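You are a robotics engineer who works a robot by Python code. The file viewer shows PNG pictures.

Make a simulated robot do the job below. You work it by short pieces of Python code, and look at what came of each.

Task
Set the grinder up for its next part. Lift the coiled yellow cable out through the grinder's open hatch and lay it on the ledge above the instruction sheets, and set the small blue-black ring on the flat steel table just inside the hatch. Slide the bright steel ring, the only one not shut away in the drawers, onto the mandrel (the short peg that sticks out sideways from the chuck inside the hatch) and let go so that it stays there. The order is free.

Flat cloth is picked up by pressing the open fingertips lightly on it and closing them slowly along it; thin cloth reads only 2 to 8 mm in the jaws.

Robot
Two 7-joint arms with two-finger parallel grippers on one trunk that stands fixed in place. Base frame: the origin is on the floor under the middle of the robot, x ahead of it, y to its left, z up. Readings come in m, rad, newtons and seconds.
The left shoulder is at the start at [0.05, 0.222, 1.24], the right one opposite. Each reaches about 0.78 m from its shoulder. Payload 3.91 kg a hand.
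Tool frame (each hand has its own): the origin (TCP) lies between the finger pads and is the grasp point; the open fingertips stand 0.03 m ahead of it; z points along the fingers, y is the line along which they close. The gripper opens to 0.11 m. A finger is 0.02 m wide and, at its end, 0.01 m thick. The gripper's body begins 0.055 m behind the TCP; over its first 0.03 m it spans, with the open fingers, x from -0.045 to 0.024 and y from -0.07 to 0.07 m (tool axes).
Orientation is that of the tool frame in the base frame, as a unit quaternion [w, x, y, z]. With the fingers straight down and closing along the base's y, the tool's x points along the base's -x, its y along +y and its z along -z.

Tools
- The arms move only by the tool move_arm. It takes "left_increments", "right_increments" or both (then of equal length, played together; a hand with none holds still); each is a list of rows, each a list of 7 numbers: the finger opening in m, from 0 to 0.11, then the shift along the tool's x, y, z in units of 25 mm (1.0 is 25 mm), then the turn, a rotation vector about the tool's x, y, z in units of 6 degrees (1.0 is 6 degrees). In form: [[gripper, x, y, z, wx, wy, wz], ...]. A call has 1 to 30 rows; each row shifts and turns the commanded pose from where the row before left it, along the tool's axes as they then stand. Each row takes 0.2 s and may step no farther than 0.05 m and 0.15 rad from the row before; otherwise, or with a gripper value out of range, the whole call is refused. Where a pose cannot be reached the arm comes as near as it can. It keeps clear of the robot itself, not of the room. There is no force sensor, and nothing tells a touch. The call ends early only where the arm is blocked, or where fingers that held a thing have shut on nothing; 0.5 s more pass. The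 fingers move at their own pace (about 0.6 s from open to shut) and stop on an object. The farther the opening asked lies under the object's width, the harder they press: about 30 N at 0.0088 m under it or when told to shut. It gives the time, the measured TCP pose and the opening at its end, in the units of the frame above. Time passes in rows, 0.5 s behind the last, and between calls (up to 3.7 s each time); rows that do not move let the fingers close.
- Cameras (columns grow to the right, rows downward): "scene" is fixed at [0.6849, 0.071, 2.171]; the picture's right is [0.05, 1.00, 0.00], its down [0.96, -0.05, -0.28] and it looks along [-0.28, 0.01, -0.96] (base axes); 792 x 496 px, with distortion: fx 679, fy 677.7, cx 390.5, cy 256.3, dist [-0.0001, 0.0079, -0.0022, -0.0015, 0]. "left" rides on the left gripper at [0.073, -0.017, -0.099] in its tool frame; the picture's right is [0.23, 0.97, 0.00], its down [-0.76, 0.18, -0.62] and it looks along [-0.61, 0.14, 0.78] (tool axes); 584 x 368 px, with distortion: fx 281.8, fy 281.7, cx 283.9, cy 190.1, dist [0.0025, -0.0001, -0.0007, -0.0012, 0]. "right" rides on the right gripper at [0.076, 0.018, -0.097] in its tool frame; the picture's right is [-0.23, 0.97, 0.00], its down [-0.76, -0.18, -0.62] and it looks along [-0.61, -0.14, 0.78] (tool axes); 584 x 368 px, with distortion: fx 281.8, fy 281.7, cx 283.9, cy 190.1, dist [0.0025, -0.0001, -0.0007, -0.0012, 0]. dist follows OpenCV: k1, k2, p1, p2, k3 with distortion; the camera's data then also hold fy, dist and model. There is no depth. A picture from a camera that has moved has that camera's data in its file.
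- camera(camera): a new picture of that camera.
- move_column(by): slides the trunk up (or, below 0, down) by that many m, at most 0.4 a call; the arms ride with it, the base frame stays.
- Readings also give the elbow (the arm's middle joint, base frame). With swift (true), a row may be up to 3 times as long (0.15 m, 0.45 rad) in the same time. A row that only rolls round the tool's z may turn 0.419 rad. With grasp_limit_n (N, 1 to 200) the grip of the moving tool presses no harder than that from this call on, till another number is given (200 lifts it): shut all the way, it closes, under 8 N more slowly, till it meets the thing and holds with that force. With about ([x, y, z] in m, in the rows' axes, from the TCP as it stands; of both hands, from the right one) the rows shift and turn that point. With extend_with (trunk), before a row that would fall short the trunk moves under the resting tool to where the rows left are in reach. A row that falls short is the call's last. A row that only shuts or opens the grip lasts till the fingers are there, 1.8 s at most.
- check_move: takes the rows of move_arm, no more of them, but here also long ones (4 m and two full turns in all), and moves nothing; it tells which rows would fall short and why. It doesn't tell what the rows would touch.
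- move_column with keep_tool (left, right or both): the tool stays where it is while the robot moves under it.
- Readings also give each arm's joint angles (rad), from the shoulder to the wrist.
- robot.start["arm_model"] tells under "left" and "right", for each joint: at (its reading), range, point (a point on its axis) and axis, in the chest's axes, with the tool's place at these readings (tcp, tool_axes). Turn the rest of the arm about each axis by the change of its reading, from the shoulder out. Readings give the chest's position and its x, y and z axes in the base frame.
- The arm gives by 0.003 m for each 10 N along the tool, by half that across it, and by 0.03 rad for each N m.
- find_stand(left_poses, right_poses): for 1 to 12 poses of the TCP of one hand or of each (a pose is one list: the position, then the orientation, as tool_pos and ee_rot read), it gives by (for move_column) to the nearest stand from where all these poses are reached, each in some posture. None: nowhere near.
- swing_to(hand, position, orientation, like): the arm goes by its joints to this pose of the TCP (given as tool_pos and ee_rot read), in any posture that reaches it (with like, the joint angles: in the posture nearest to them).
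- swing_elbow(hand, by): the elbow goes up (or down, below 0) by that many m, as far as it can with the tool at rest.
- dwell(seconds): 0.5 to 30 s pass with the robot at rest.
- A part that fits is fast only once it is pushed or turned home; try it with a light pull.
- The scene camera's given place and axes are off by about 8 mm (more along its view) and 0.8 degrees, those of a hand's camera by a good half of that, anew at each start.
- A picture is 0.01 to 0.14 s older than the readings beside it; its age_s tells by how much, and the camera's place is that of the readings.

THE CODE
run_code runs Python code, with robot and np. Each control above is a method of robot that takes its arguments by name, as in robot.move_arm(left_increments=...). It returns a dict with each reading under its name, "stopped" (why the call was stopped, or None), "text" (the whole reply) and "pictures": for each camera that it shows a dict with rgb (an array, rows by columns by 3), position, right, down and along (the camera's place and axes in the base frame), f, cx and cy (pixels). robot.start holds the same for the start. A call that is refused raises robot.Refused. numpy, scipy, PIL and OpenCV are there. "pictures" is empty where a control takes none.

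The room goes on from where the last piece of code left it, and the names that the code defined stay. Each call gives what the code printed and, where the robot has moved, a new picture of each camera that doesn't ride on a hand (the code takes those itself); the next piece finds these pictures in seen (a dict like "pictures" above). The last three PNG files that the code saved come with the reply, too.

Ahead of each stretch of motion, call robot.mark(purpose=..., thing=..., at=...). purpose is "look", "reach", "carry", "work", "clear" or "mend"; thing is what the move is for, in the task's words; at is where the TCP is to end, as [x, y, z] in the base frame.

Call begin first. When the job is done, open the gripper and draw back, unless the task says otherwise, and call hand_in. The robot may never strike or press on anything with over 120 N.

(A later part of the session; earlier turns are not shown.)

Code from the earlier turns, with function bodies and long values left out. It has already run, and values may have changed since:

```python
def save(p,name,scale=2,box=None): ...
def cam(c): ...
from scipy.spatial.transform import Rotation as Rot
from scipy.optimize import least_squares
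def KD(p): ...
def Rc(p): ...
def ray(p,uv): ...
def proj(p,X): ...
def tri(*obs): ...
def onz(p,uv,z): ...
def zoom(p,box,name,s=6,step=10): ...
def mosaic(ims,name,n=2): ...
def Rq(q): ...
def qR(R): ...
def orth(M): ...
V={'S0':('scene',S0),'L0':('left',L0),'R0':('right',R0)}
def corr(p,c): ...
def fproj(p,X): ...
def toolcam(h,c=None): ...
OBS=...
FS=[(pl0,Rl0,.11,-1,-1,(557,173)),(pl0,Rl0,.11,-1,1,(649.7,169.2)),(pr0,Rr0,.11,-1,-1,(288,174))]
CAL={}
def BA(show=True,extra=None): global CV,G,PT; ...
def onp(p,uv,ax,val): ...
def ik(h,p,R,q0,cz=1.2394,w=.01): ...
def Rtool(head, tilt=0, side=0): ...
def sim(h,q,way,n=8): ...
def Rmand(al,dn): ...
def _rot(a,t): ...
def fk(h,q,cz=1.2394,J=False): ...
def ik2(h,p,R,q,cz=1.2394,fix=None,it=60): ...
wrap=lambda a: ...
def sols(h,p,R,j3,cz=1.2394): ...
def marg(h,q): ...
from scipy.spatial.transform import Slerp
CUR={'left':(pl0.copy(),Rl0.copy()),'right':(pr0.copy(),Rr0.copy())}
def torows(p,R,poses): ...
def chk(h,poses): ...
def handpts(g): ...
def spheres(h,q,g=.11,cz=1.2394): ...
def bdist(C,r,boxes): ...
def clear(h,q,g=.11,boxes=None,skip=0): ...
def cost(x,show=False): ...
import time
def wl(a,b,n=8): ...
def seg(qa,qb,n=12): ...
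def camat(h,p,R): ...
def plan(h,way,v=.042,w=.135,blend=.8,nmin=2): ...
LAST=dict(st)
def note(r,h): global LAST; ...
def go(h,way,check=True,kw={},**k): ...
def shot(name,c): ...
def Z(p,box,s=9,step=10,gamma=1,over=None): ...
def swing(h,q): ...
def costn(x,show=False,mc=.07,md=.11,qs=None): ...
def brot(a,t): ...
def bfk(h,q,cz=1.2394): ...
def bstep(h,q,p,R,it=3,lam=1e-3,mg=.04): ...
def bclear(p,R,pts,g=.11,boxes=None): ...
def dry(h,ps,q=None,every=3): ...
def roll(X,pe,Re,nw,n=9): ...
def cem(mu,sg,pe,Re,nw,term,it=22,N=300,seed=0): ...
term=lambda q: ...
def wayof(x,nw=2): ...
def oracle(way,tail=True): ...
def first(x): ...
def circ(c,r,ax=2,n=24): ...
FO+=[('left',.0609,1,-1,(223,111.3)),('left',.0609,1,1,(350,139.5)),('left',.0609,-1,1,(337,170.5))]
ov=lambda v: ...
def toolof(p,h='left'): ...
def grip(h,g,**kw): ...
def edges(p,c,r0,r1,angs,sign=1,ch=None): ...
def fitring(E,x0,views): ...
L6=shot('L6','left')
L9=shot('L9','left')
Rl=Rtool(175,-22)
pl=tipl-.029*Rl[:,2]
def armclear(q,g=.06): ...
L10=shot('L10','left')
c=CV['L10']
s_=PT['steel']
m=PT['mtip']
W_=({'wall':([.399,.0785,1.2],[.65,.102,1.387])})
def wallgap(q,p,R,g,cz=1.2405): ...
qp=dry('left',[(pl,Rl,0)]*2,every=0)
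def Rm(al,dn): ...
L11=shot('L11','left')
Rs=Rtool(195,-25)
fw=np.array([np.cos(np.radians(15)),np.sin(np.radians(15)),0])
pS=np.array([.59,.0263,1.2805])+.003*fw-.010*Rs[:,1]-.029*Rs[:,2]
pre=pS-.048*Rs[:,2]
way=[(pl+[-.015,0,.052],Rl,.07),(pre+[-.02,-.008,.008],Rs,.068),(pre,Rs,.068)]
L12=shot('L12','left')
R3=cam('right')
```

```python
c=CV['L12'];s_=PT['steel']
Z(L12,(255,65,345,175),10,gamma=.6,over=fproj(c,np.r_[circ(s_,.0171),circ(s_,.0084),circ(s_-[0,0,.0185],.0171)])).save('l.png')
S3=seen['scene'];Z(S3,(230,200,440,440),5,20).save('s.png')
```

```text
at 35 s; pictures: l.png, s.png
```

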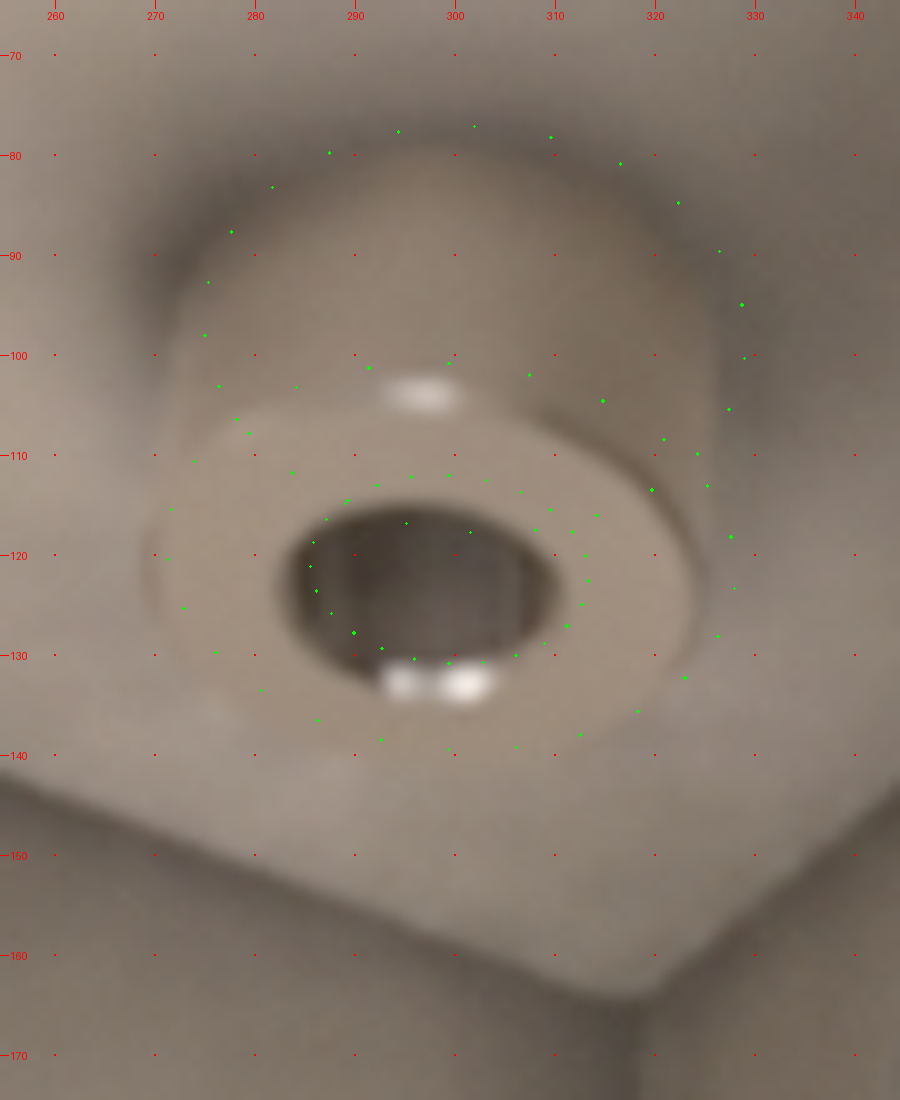

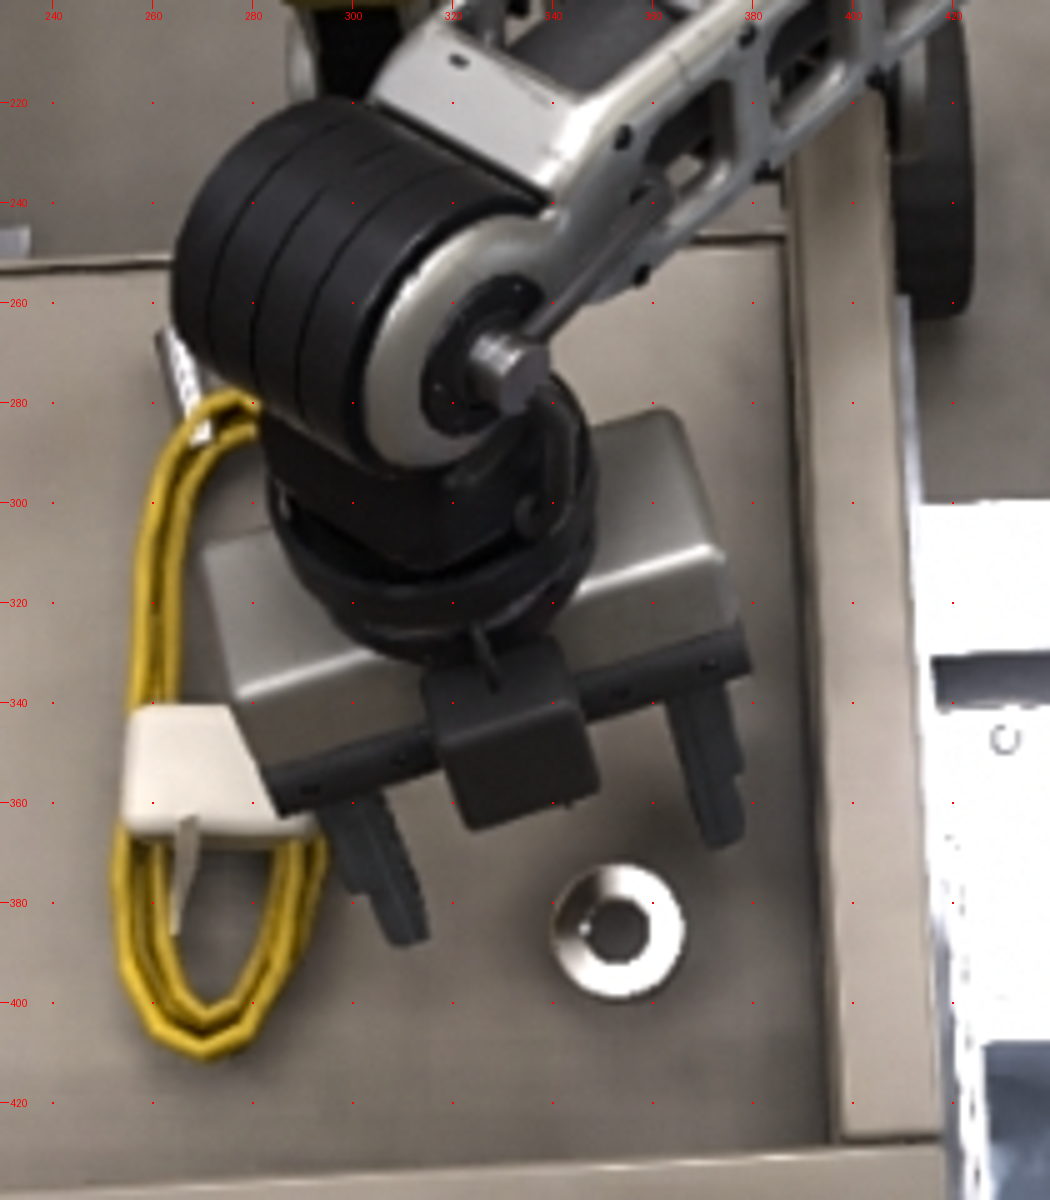

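```python
import inspect
def BA(show=True,only=None):
    names=list(OBS);used={v for o in OBS.values() for v in o};vs=[v for v in V if V[v][0]!='scene' and v in used]
    X0=np.array([tri(*[(V[v][1],uv) for v,uv in OBS[n].items()])[0] for n in names])
    def unpack(x):
        c={'scene':x[0:6],'left':x[6:12],'right':x[12:18]};g=x[18:21]
        vn=x[21:21+6*len(vs)].reshape(-1,6);X=x[21+6*len(vs):].reshape(-1,3)
        C={v:corr(V[v][1],c[V[v][0]]+(vn[vs.index(v)] if v in vs else 0)) for v in V}
        return c,g,vn,X,C
    def res(x):
        c,g,vn,X,C=unpack(x);r=[]
        r+=list(c['scene']/[.006,.006,.012,.01,.01,.01])
        for h in('left','right'): r+=list(c[h]/[.0045,.0045,.006,.007,.007,.007])
        r+=list(g/[.001,.001,.003]); r+=list((vn/[.0009,.0009,.0009,.002,.002,.002]).ravel())
        fp=lambda w,sx,sy:np.array([sx*(.01+g[0]),sy*(w/2+g[1]),.028+g[2]])
        TC={h:toolcam(h,c[h]) for h in('left','right')}
        for h,w,sx,sy,uv in FO: r+=list((fproj(TC[h],fp(w,sx,sy))-uv)/.7)
        for p,R,w,sx,sy,uv in FS: r+=list((fproj(C['S0'],p+R@fp(w,sx,sy))-uv)/1.)
        for n,Xn in zip(names,X):
            for v,uv in OBS[n].items(): r+=list((fproj(C[v],Xn)-uv)/.5)
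        return np.array(r)
    s=least_squares(res,np.r_[np.zeros(21+6*len(vs)),X0.ravel()],x_scale=.001,loss='soft_l1',f_scale=2,max_nfev=15)
    c,g,vn,X,C=unpack(s.x);sd=np.sqrt(np.diag(np.linalg.inv(s.jac.T@s.jac)))
    CAL.update(c);global CV,PT,G
    CV=C;PT=dict(zip(names,X));G=g
    if show:
        print('cost',s.cost,c,'finger',g+[.01,0,.028])
        for k,(n,Xn) in enumerate(zip(names,X)):
            if only is None or n in only: print(n,Xn,sd[21+6*len(vs)+3*k:][:3],{v:list(np.round(fproj(C[v],Xn)-uv,1).tolist()) for v,uv in OBS[n].items()})
def tooltrue(v):
    t=toolcam('left');R=Rc(CV[v])@Rc(t).T;return CV[v]['position']-R@t['position'],R
OBS['steel']['L12']=(296.3,123.9);OBS['corner']['L12']=(318,165);del OBS['mbase']['R0']
p12,R12=np.array(LAST['left_tool_pos']),Rq(LAST['left_ee_rot'])
FS+=[(p12,R12,.0694,-1,-1,(315.3,387.3)),(p12,R12,.0694,-1,1,(371.8,369.7))]
BA(only=['steel','corner','plateF','mtip','mbase','blue','finbot'])
pt,Rt=tooltrue('L12');print(pt,pt-CUR['left'][0],np.degrees(Rot.from_matrix(Rt@Rs.T).as_rotvec()))
s_=PT['steel'];zl=s_[2]-.019
pS=np.r_[s_[:2],zl+.0046]+.003*fw-.009*Rs[:,1]-(.028+G[2])*Rs[:,2]-(pt-CUR['left'][0]);print(pS,wallgap(dry('left',[(pS,Rs,.07)]*2,every=0),pS,Rs,.07))
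```

```text
cost 385.4793449268003 {'scene': array([ 0.0004, -0.0009,  0.0021,  0.0013, -0.0016, -0.0053]), 'left': array([-0.0007, -0.0012,  0.0065, -0.0004,  0.0003,  0.0029]), 'right': array([-0.0015,  0.0062,  0.0055, -0.0009,  0.0011,  0.0011])} finger [0.0101 0.0026 0.0351]
blue [0.3866 0.2202 0.9559] [0.0007 0.001  0.0036] {'S0': [0.0, -2.1], 'L0': [0.6, -0.8], 'R0': [0.4, 0.2], 'L2': [0.4, 3.6], 'L3': [-0.2, -4.2]}
mtip [0.687  0.4447 1.0414] [0.0012 0.0013 0.0022] {'S0': [0.2, 0.9], 'L0': [0.1, 0.2], 'L9': [0.0, -0.0]}
steel [0.5931 0.0276 1.2885] [0.0012 0.0007 0.0021] {'S0': [0.1, -1.0], 'R1': [0.0, 3.2], 'L10': [-0.8, -1.0], 'L12': [0.8, 0.5]}
finbot [0.4351 0.1878 0.9225] [0.0016 0.0013 0.0076] {'L3': [0.5, 0.1], 'R0': [-0.7, 0.7], 'S0': [0.0, 2.4]}
corner [0.6359 0.069  1.279 ] [0.0052 0.0036 0.004 ] {'R1': [4.5, -0.1], 'L10': [0.4, 1.2], 'L12': [-0.9, -1.8]}
plateF [ 0.5278 -0.1917  1.2683] [0.0013 0.0018 0.0025] {'S0': [-1.9, -0.4], 'L10': [0.1, -0.1]}
mbase [0.6875 0.4739 1.0422] [0.0013 0.0015 0.0023] {'S0': [0.5, 1.4], 'L0': [-0.5, -0.2], 'L9': [0.1, 0.1]}
[0.564  0.011  1.3496] [-0.0001  0.002  -0.0007] [-0.1551 -0.0142 -0.4076]
[0.5841 0.0138 1.3066] (0.053, 0.0095)
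at 35 s; pictures: none, as the robot has not moved
```

```python
_ls=least_squares
def least_squares(*a,**k):
    k.pop('max_nfev',None)
    if k.get('loss')=='soft_l1':
        k2={x:y for x,y in k.items() if x not in('loss','f_scale')};s=_ls(*a,method='lm',**k2);return _ls(a[0],s.x,max_nfev=25,**k)
    return _ls(*a,**k)
t=time.time();BA(only=['steel','corner','plateF','mtip','mbase','blue','finbot']);print(time.time()-t)
for p,R,w,sx,sy,uv in FS: print(fproj(CV['S0'],p+R@[sx*(.01+G[0]),sy*(w/2+G[1]),.028+G[2]])-uv)
pt,Rt=tooltrue('L12');print(pt,pt-CUR['left'][0],np.degrees(Rot.from_matrix(Rt@Rs.T).as_rotvec()))
s_=PT['steel'];zl=s_[2]-.019
pS=np.r_[s_[:2],zl+.0046]+.003*fw-.009*Rs[:,1]-(.028+G[2])*Rs[:,2]-(pt-CUR['left'][0]);print(pS,wallgap(dry('left',[(pS,Rs,.07)]*2,every=0),pS,Rs,.07))
p3,R3_=tooltrue('L3');print('blue top in tool',R3_.T@(PT['blue']-p3))
```

```text
cost 30.554894997521615 {'scene': array([-0.004 ,  0.0023,  0.003 ,  0.0103,  0.0018, -0.0008]), 'left': array([ 0.0012,  0.0027,  0.0051,  0.001 , -0.0095, -0.0031]), 'right': array([-0.0018,  0.0095,  0.0068,  0.0015,  0.0083, -0.0003])} finger [0.0097 0.001  0.0283]
blue [0.3877 0.2173 0.9734] [0.0006 0.0007 0.0022] {'S0': [-0.2, 0.3], 'L0': [0.0, 0.2], 'R0': [-0.1, 0.3], 'L2': [-0.1, 0.2], 'L3': [0.3, -0.0]}
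mtip [0.6801 0.439  1.0517] [0.0009 0.0011 0.0018] {'S0': [-0.0, -0.0], 'L0': [0.4, -0.5], 'L9': [-0.2, 0.0]}
steel [0.59   0.0258 1.296 ] [0.0008 0.0006 0.0016] {'S0': [-0.1, 0.1], 'R1': [0.2, 0.1], 'L10': [-0.0, -0.1], 'L12': [0.0, -0.0]}
finbot [0.4297 0.1848 0.9556] [0.0008 0.0008 0.0031] {'L3': [-0.1, -0.1], 'R0': [0.2, -0.4], 'S0': [0.1, 0.0]}
corner [0.6505 0.0784 1.274 ] [0.0026 0.002  0.0024] {'R1': [-0.0, -0.0], 'L10': [-0.2, 0.1], 'L12': [0.2, -0.1]}
plateF [ 0.5239 -0.1875  1.2791] [0.001  0.001  0.0019] {'S0': [-0.0, -0.0], 'L10': [0.0, 0.0]}
mbase [0.6808 0.4674 1.0524] [0.0009 0.0012 0.0018] {'S0': [-0.0, 0.5], 'L0': [-0.3, -0.9], 'L9': [0.1, 0.2]}
5.241488695144653
[-0.0211 -0.2048]
[ 0.2716 -0.5904]
[ 0.5261 -0.1801]
[0.2983 0.2056]
[-0.2682  0.1216]
[0.564  0.0108 1.3502] [-0.      0.0018 -0.0001] [-0.1385 -0.0045 -0.3713]
[0.5837 0.0129 1.3074] (0.053, 0.0104)
blue top in tool [-0.      0.0019  0.0163]
at 35 s; pictures: none, as the robot has not moved
```

```python
pS[2]=1.3066
robot.mark(purpose='reach',thing='bright steel ring',at=list(map(float,pS)))
r=go('left',[(pS,Rs,.068)],v=.02)
L13=shot('L13','left');print(toolof(L13)[0])
r=grip('left',0.0)
L14=shot('L14','left');print(toolof(L14)[0]);R4=cam('right')
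assert .028<r['left_grip_width']<.04
robot.mark(purpose='carry',thing='bright steel ring',at=[.67,.44,1.057])
r=go('left',[(pS+[-.004,0,.012],Rs,0)],v=.02)
L15=shot('L15','left');print(toolof(L15)[0]);R5=cam('right')
bx=(220,85,350,215)
mosaic([Z(L13,bx,5,gamma=.6),Z(L14,bx,5,gamma=.6),Z(L15,bx,5,gamma=.6),Z(R4,(445,80,525,160),8,gamma=.6),Z(R5,(445,80,525,160),8,gamma=.6)],'l.png',3)
```

```text
5 rows stopped None pos [0.5825 0.0134 1.3065] err [-1.2  0.5 -0.1] rot err [-0.04 -0.28 -0.31] grip 0.0694 q [2.149, -0.079, -1.833, 0.719, 1.801, -1.583, 1.004] elb [0.3005, 0.1808, 1.4008] chest 1.2418
[0.5829 0.0129 1.307 ]
stopped None pos [0.5827 0.0138 1.3064] err [-1.   0.9 -0.2] rot err [ 0.04 -0.27 -0.17] grip 0.033 q [2.149, -0.08, -1.834, 0.721, 1.798, -1.581, 1.007] elb [0.3043, 0.1791, 1.4003] chest 1.2413
[0.5828 0.0133 1.3066]
3 rows stopped None pos [0.578  0.0149 1.3163] err [-1.7  2.  -2.3] rot err [-0.07 -0.28 -0.2 ] grip 0.033 q [2.168, -0.079, -1.82, 0.717, 1.801, -1.606, 1.002] elb [0.2985, 0.1804, 1.4039] chest 1.2402
[0.5783 0.0141 1.3171]
at 38 s; pictures: scene, l.png
```

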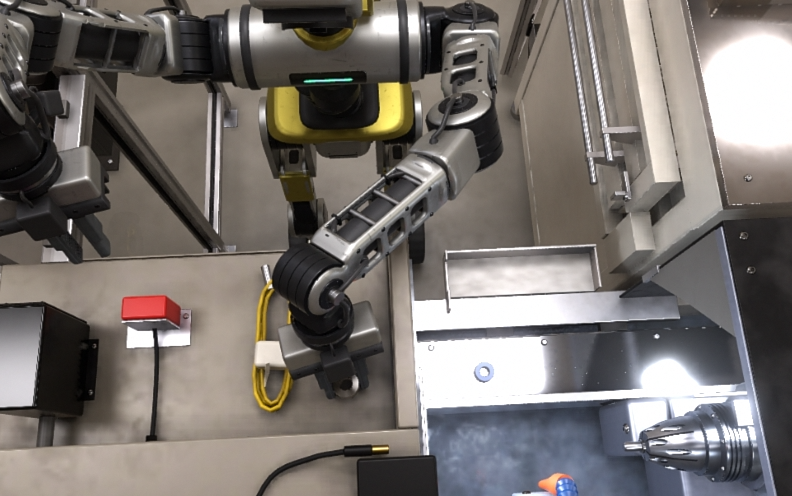

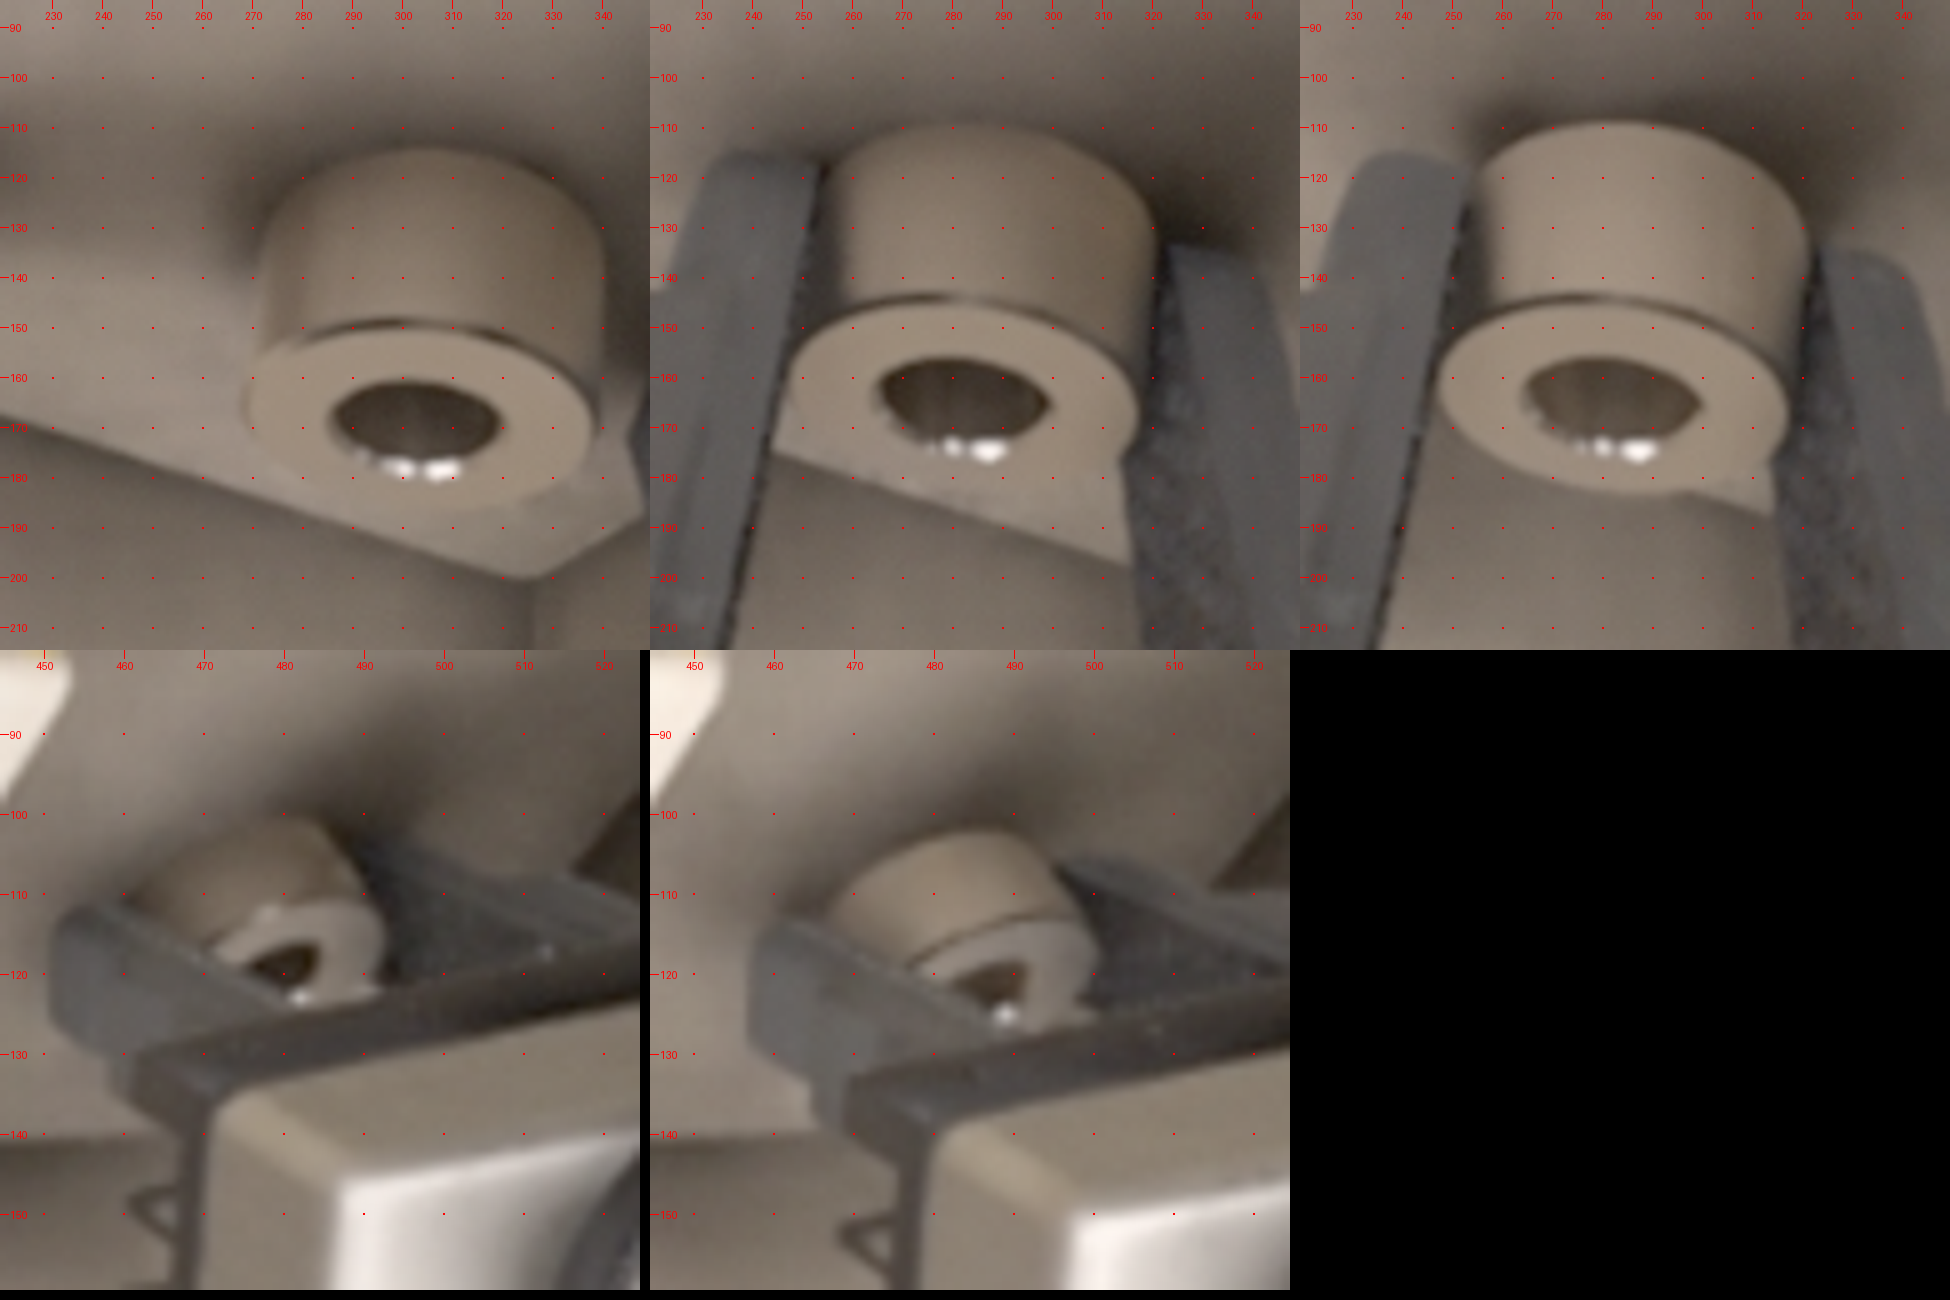

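```python
r=robot.dwell(seconds=2.0);note(r,'left')
L16=shot('L16','left')
OBS['steel']['L13']=(303.3,169.8);OBS['corner']['L13']=(324.7,200.5)
BA(only=['steel','corner','mtip','mbase'])
p13,R13=tooltrue('L13');top=R13.T@(PT['steel']-p13);axT=R13.T@[0,0,-1];print(top,axT)
TC=toolcam('left')
o,d=ray(TC,(282.2,165.2));print('hole ray at y=0',o+d*(-o[1]/d[1]),'at plane',o+d*((top-o)@axT)/(d@axT))
topT=o+d*((top-o)@axT)/(d@axT)
def ringpts(t,a,h=.0185,n=24): return np.r_[circ(t,.0171,a,n),circ(t,.0085,a,n),circ(t+a*h,.0171,a,n)]
mosaic([Z(L15,(235,95,335,195),8,gamma=.6),Z(L16,(235,95,335,195),8,gamma=.6,over=fproj(TC,ringpts(topT,axT)))],'l.png')
```

```text
stopped None pos [0.5781 0.0148 1.3162] err [-1.6  1.9 -2.4] rot err [-0.07 -0.28 -0.2 ] grip 0.033 q [2.168, -0.079, -1.82, 0.717, 1.801, -1.604, 1.004] elb [0.2985, 0.1804, 1.4039] chest 1.2402
cost 32.25114215173493 {'scene': array([-0.0039,  0.0024,  0.0029,  0.0104,  0.0017, -0.0008]), 'left': array([ 0.0012,  0.0027,  0.0051,  0.001 , -0.0094, -0.0031]), 'right': array([-0.0018,  0.0096,  0.0068,  0.0016,  0.0081, -0.0003])} finger [0.0097 0.001  0.0283]
mtip [0.6801 0.439  1.0517] [0.0009 0.0011 0.0018] {'S0': [-0.0, -0.0], 'L0': [0.4, -0.5], 'L9': [-0.2, 0.0]}
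steel [0.59   0.0257 1.2959] [0.0008 0.0006 0.0015] {'S0': [-0.1, 0.1], 'R1': [0.2, 0.1], 'L10': [0.1, -0.2], 'L12': [0.2, 0.0], 'L13': [-0.3, 0.0]}
corner [0.6499 0.0775 1.2745] [0.0024 0.0018 0.0021] {'R1': [-0.1, -0.0], 'L10': [-0.4, 0.2], 'L12': [-0.1, -0.2], 'L13': [0.6, 0.0]}
mbase [0.6808 0.4674 1.0523] [0.0009 0.0012 0.0018] {'S0': [-0.0, 0.5], 'L0': [-0.3, -0.9], 'L9': [0.1, 0.2]}
[-0.0044  0.0104  0.0147] [0.4245 0.0002 0.9054]
hole ray at y=0 [-0.0035  0.      0.0136] at plane [-0.004   0.0001  0.0145]
at 40 s; pictures: scene, l.png
```

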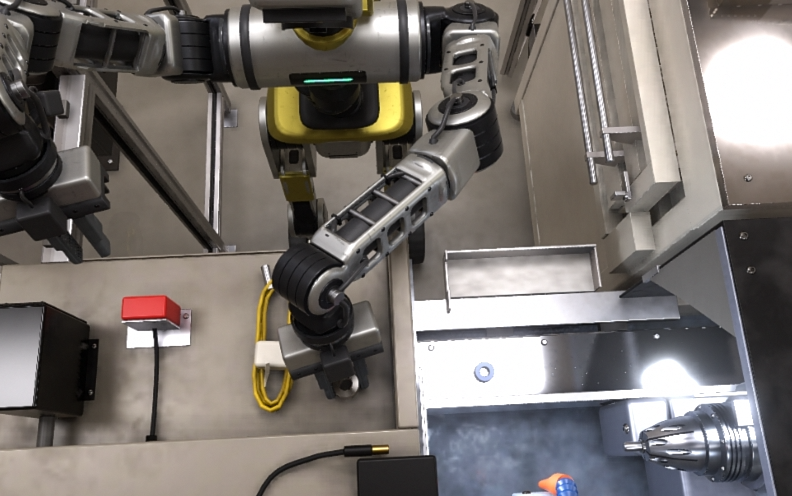

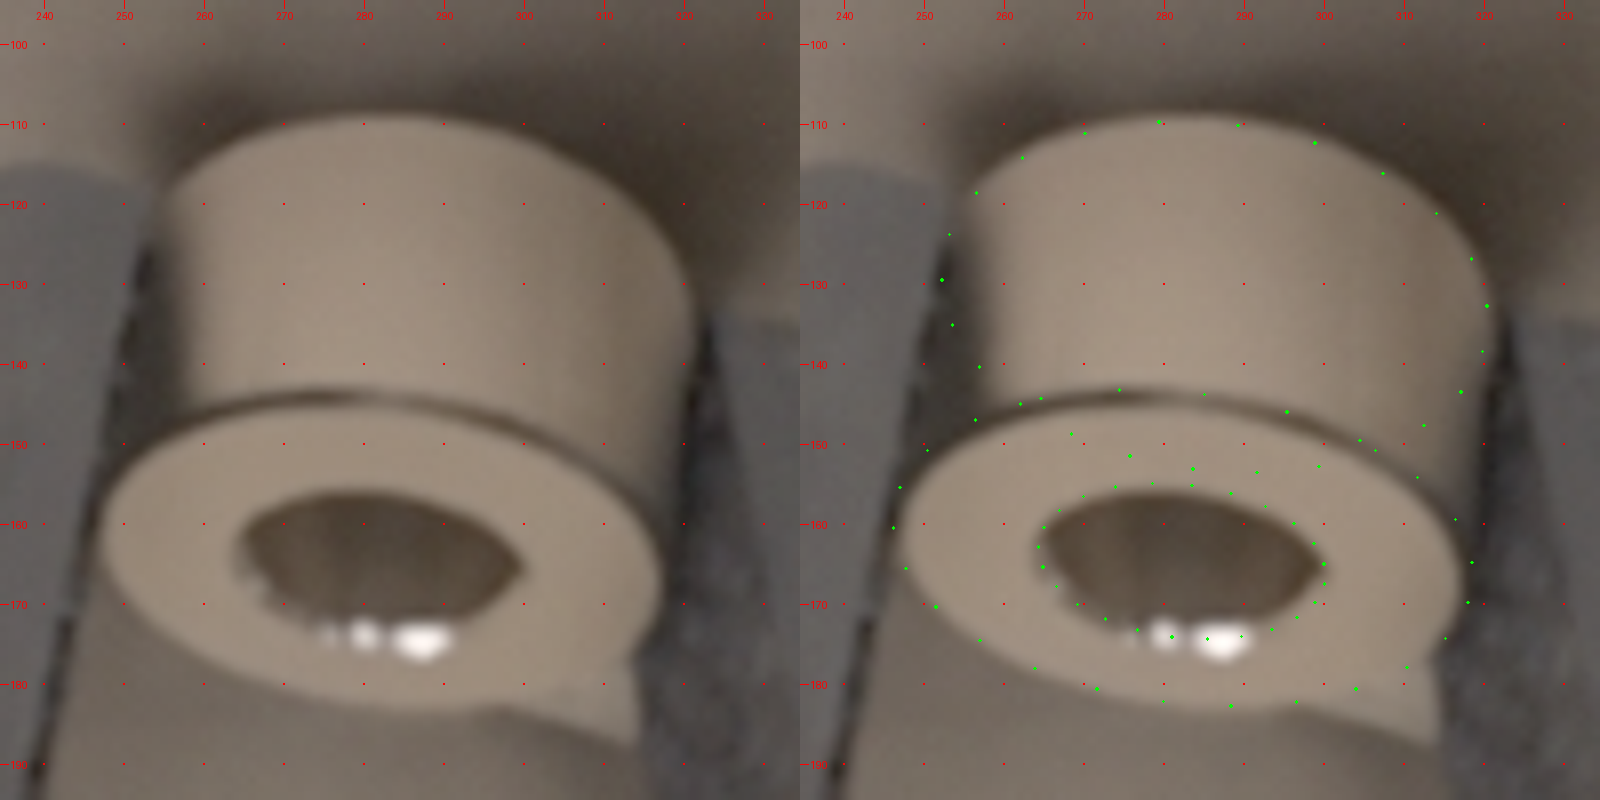

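```python
def mirror(c,z=.977):
    q=dict(c);M=np.array([1,1,-1.]);q['position']=c['position']*M+[0,0,2*z]
    for k in('right','down','along'):q[k]=c[k]*M
    return q
X,e=tri((CV['S0'],(553,481)),(mirror(CV['L0']),(247,129)),(mirror(CV['L2']),(62,70)));print(X,e,onz(CV['S0'],(558,472.5),X[2]),onz(CV['S0'],(530,492),X[2]+.05))
frontT=topT+.0195*axT
AL=np.degrees(np.arctan2(axT[0],axT[2]));RM=Rm(AL,22);print(AL,RM@axT)
M=(PT['mtip']+PT['mbase'])/2
def at(y,R=None,d=(0,0)): return np.array([M[0]+d[0],y,M[2]+d[1]])-(RM if R is None else R)@frontT
Rmid=Slerp([0,1],Rot.from_matrix([Rtool(200,-32),RM]))
way=[([.535,.005,1.44],Rtool(195,-30),0),([.525,.06,1.465],Rtool(198,-32),0),([.535,.21,1.46],Rtool(205,-32),0),([.585,.37,1.22],Rmid(.7).as_matrix(),0),(at(.412)+[-.035,0,.03],RM,0),(at(.42),RM,0)]
ps=plan('left',way,v=.04,w=.12);print(len(ps));dry('left',ps,every=2);print(oracle(ps+[(at(.468),RM,0)],False))
```

```text
[0.7173 0.2893 1.2167] [array([ 3.6, -2.9]), array([-2.3,  3.2]), array([6.3, 0.3])] [0.7103 0.292  1.2167] [0.7306 0.2422 1.2667]
25.119741722285074 [0.0001 1.     0.0002]
26
1 [0.563 0.01  1.363] [ 2.24 -0.14 -1.8   0.6   1.81 -1.68  0.95] e 0.000 dq 0.05 elb [0.28 0.16 1.42] (0.034, 'wall', 11)
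3 [0.538 0.015 1.432] [ 2.35 -0.23 -1.79  0.39  1.81 -1.79  0.82] e 0.000 dq 0.11 elb [0.26 0.14 1.44] (0.052, 'wall', 7)
5 [0.527 0.075 1.462] [ 2.43 -0.03 -1.79  0.61  1.8  -1.81  0.88] e 0.000 dq 0.14 elb [0.25 0.19 1.46] (0.047, 'wall', 7)
7 [0.531 0.154 1.462] [ 2.45  0.18 -1.83  0.79  1.78 -1.79  0.89] e 0.000 dq 0.10 elb [0.24 0.26 1.46] (0.066, 'wall', 0)
9 [0.538 0.217 1.445] [ 2.44  0.32 -1.88  0.89  1.73 -1.79  0.82] e 0.000 dq 0.06 elb [0.24 0.3  1.46] (0.092, 'wall', 17)
11 [0.548 0.25  1.4  ] [ 2.4   0.38 -1.96  1.03  1.65 -1.77  0.7 ] e 0.000 dq 0.07 elb [0.25 0.32 1.44] (0.076, 'wall', 17)
13 [0.557 0.281 1.353] [ 2.36  0.43 -2.05  1.16  1.55 -1.74  0.59] e 0.000 dq 0.06 elb [0.25 0.33 1.43] (0.074, 'wall', 5)
15 [0.567 0.312 1.306] [ 2.31  0.47 -2.15  1.27  1.43 -1.69  0.49] e 0.000 dq 0.06 elb [0.26 0.34 1.41] (0.053, 'wall', 18)
17 [0.577 0.344 1.26 ] [ 2.25  0.49 -2.27  1.34  1.29 -1.63  0.42] e 0.000 dq 0.07 elb [0.27 0.35 1.4 ] (0.052, 'wall', 18)
19 [0.59  0.369 1.209] [ 2.16  0.47 -2.39  1.36  1.15 -1.57  0.37] e 0.000 dq 0.07 elb [0.28 0.35 1.38] (0.062, 'wall', 18)
21 [0.612 0.376 1.148] [ 1.99  0.38 -2.49  1.26  1.02 -1.52  0.35] e 0.000 dq 0.09 elb [0.31 0.32 1.34] (0.059, 'wall', 18)
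23 [0.641 0.382 1.088] [ 1.75  0.28 -2.52  1.02  0.89 -1.47  0.27] e 0.000 dq 0.15 elb [0.34 0.29 1.27] (0.052, 'nozzle', 14)
25 [0.671 0.389 1.056] [ 1.55  0.18 -2.52  0.65  0.88 -1.34  0.16] e 0.000 dq 0.16 elb [0.34 0.26 1.22] (0.025, 'nozzle', 14)
every row is in reach
at 40 s; pictures: scene
```

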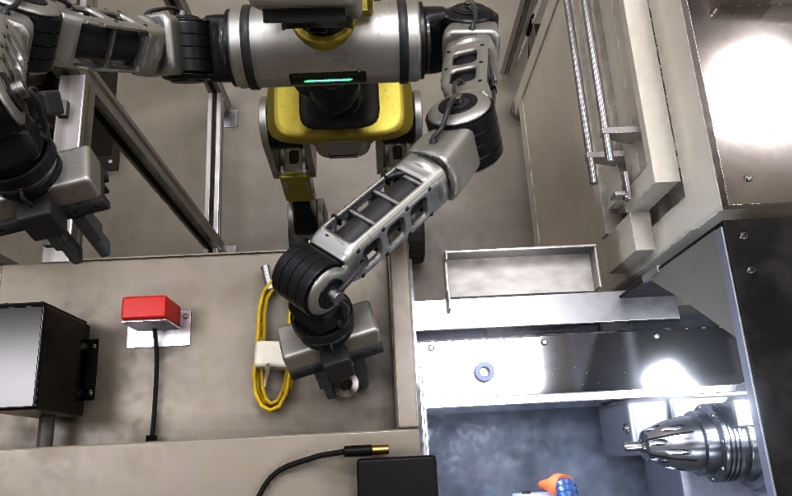

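```python
robot.mark(purpose='carry',thing='bright steel ring',at=list(map(float,at(.42))))
r=go('left',way,v=.04,w=.12)
L17=shot('L17','left');print(toolof(L17)[0]);save(L17,'l.png')
def mand(c,m=None):
    m=np.array([M[0],PT['mtip'][1],M[2]]) if m is None else m
    return fproj(c,np.r_[circ(m,.0055,1),circ(m+[0,.004,0],.0072,1),circ(m+[0,.029,0],.0072,1)])
Z(L17,(205,10,365,200),6,gamma=.8,over=np.r_[mand(CV['L17']),fproj(TC,ringpts(topT,axT))]).save('l2.png')
```

```text
26 rows stopped None pos [0.6719 0.3881 1.0526] err [ 0.6 -1.  -3. ] rot err [ 0.06  0.12 -0.12] grip 0.033 q [1.459, 0.264, -2.129, 0.651, 0.532, -1.424, 0.066] elb [0.3391, 0.2828, 1.1955] chest 1.2403
[0.6698 0.3892 1.0536]
at 46 s; pictures: scene, l.png, l2.png
```

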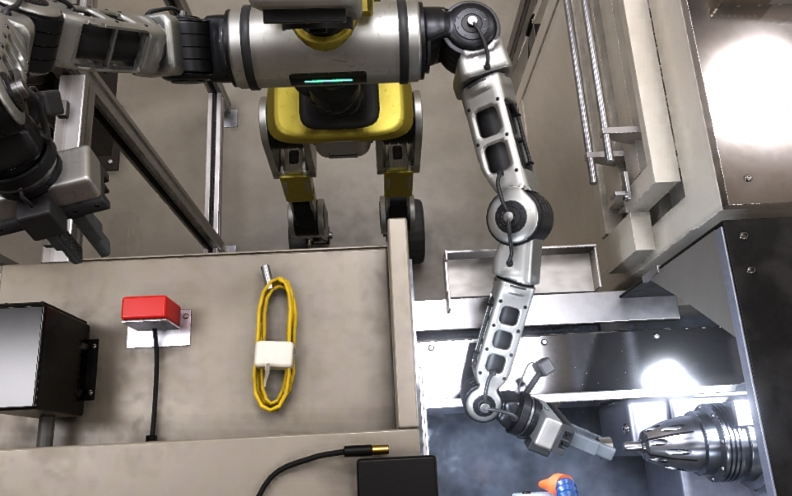

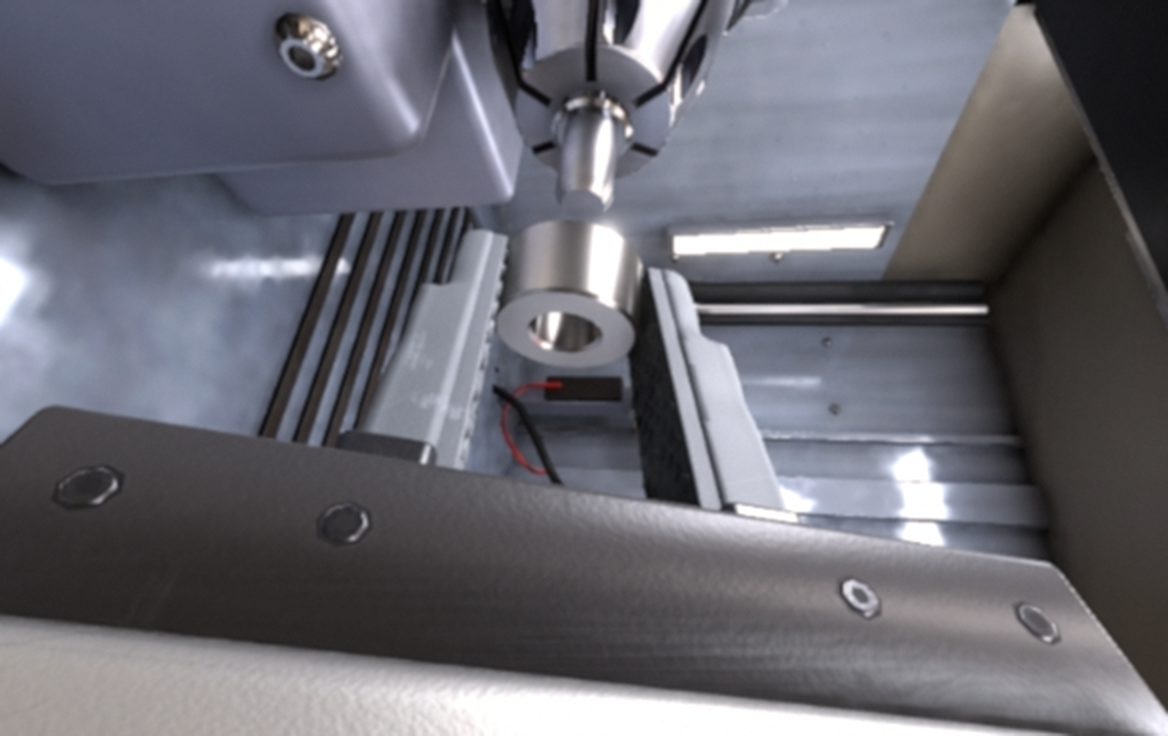

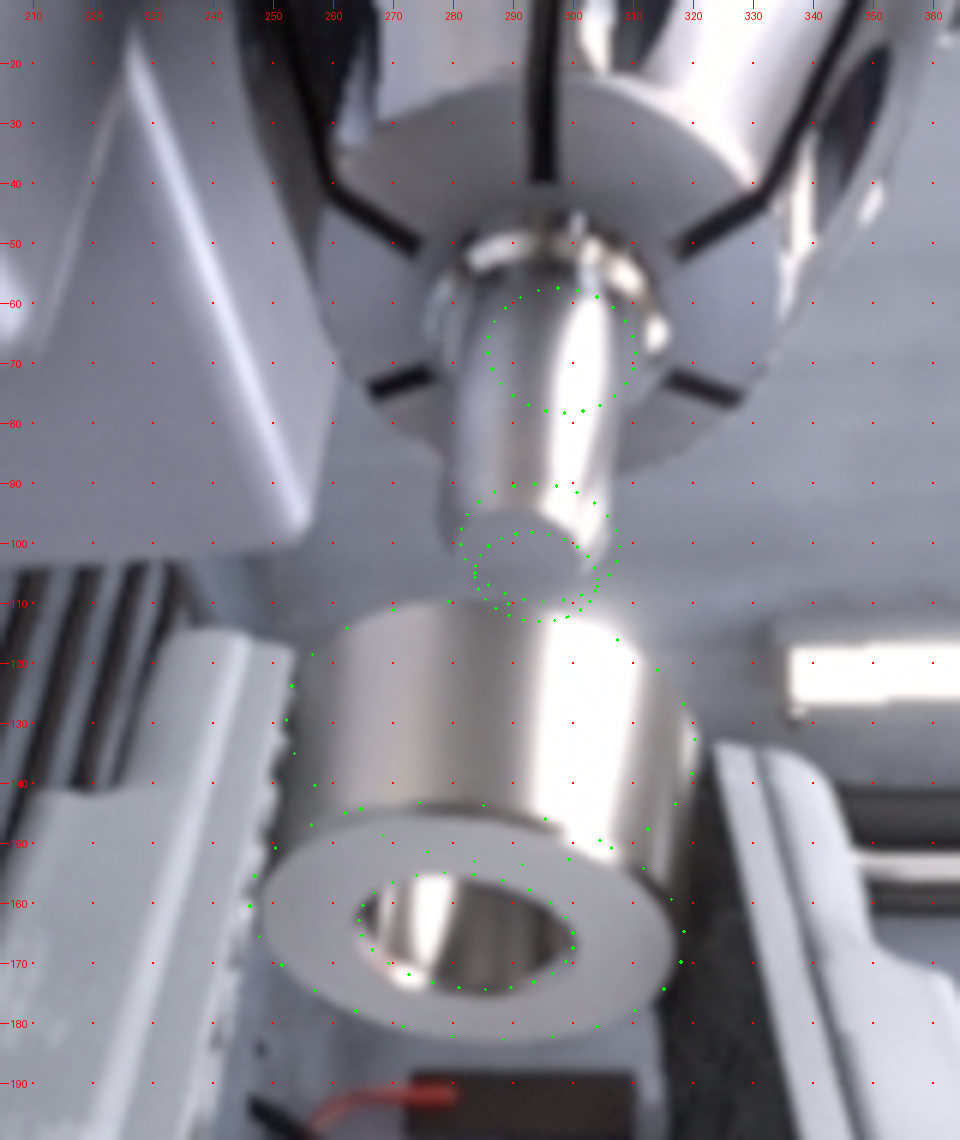

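```python
S4=seen['scene']
def avg(c,n=6):
    ps=[cam(c) for _ in range(n)];p=dict(ps[-1]);p['rgb']=np.mean([np.asarray(x['rgb'],float) for x in ps],0);return p
S4a=avg('scene');L17a=avg('left')
Z(L17a,(250,12,345,118),12,gamma=1).save('l.png')
Z(S4a,(560,415,665,475),14,gamma=.9).save('s.png')
mosaic([Z(L9,(78,138,152,208),11),Z(L6,(0,88,74,162),11),Z(L17a,(128,0,180,48),12)],'m.png')
```

```text
at 46 s; pictures: l.png, s.png, m.png
```

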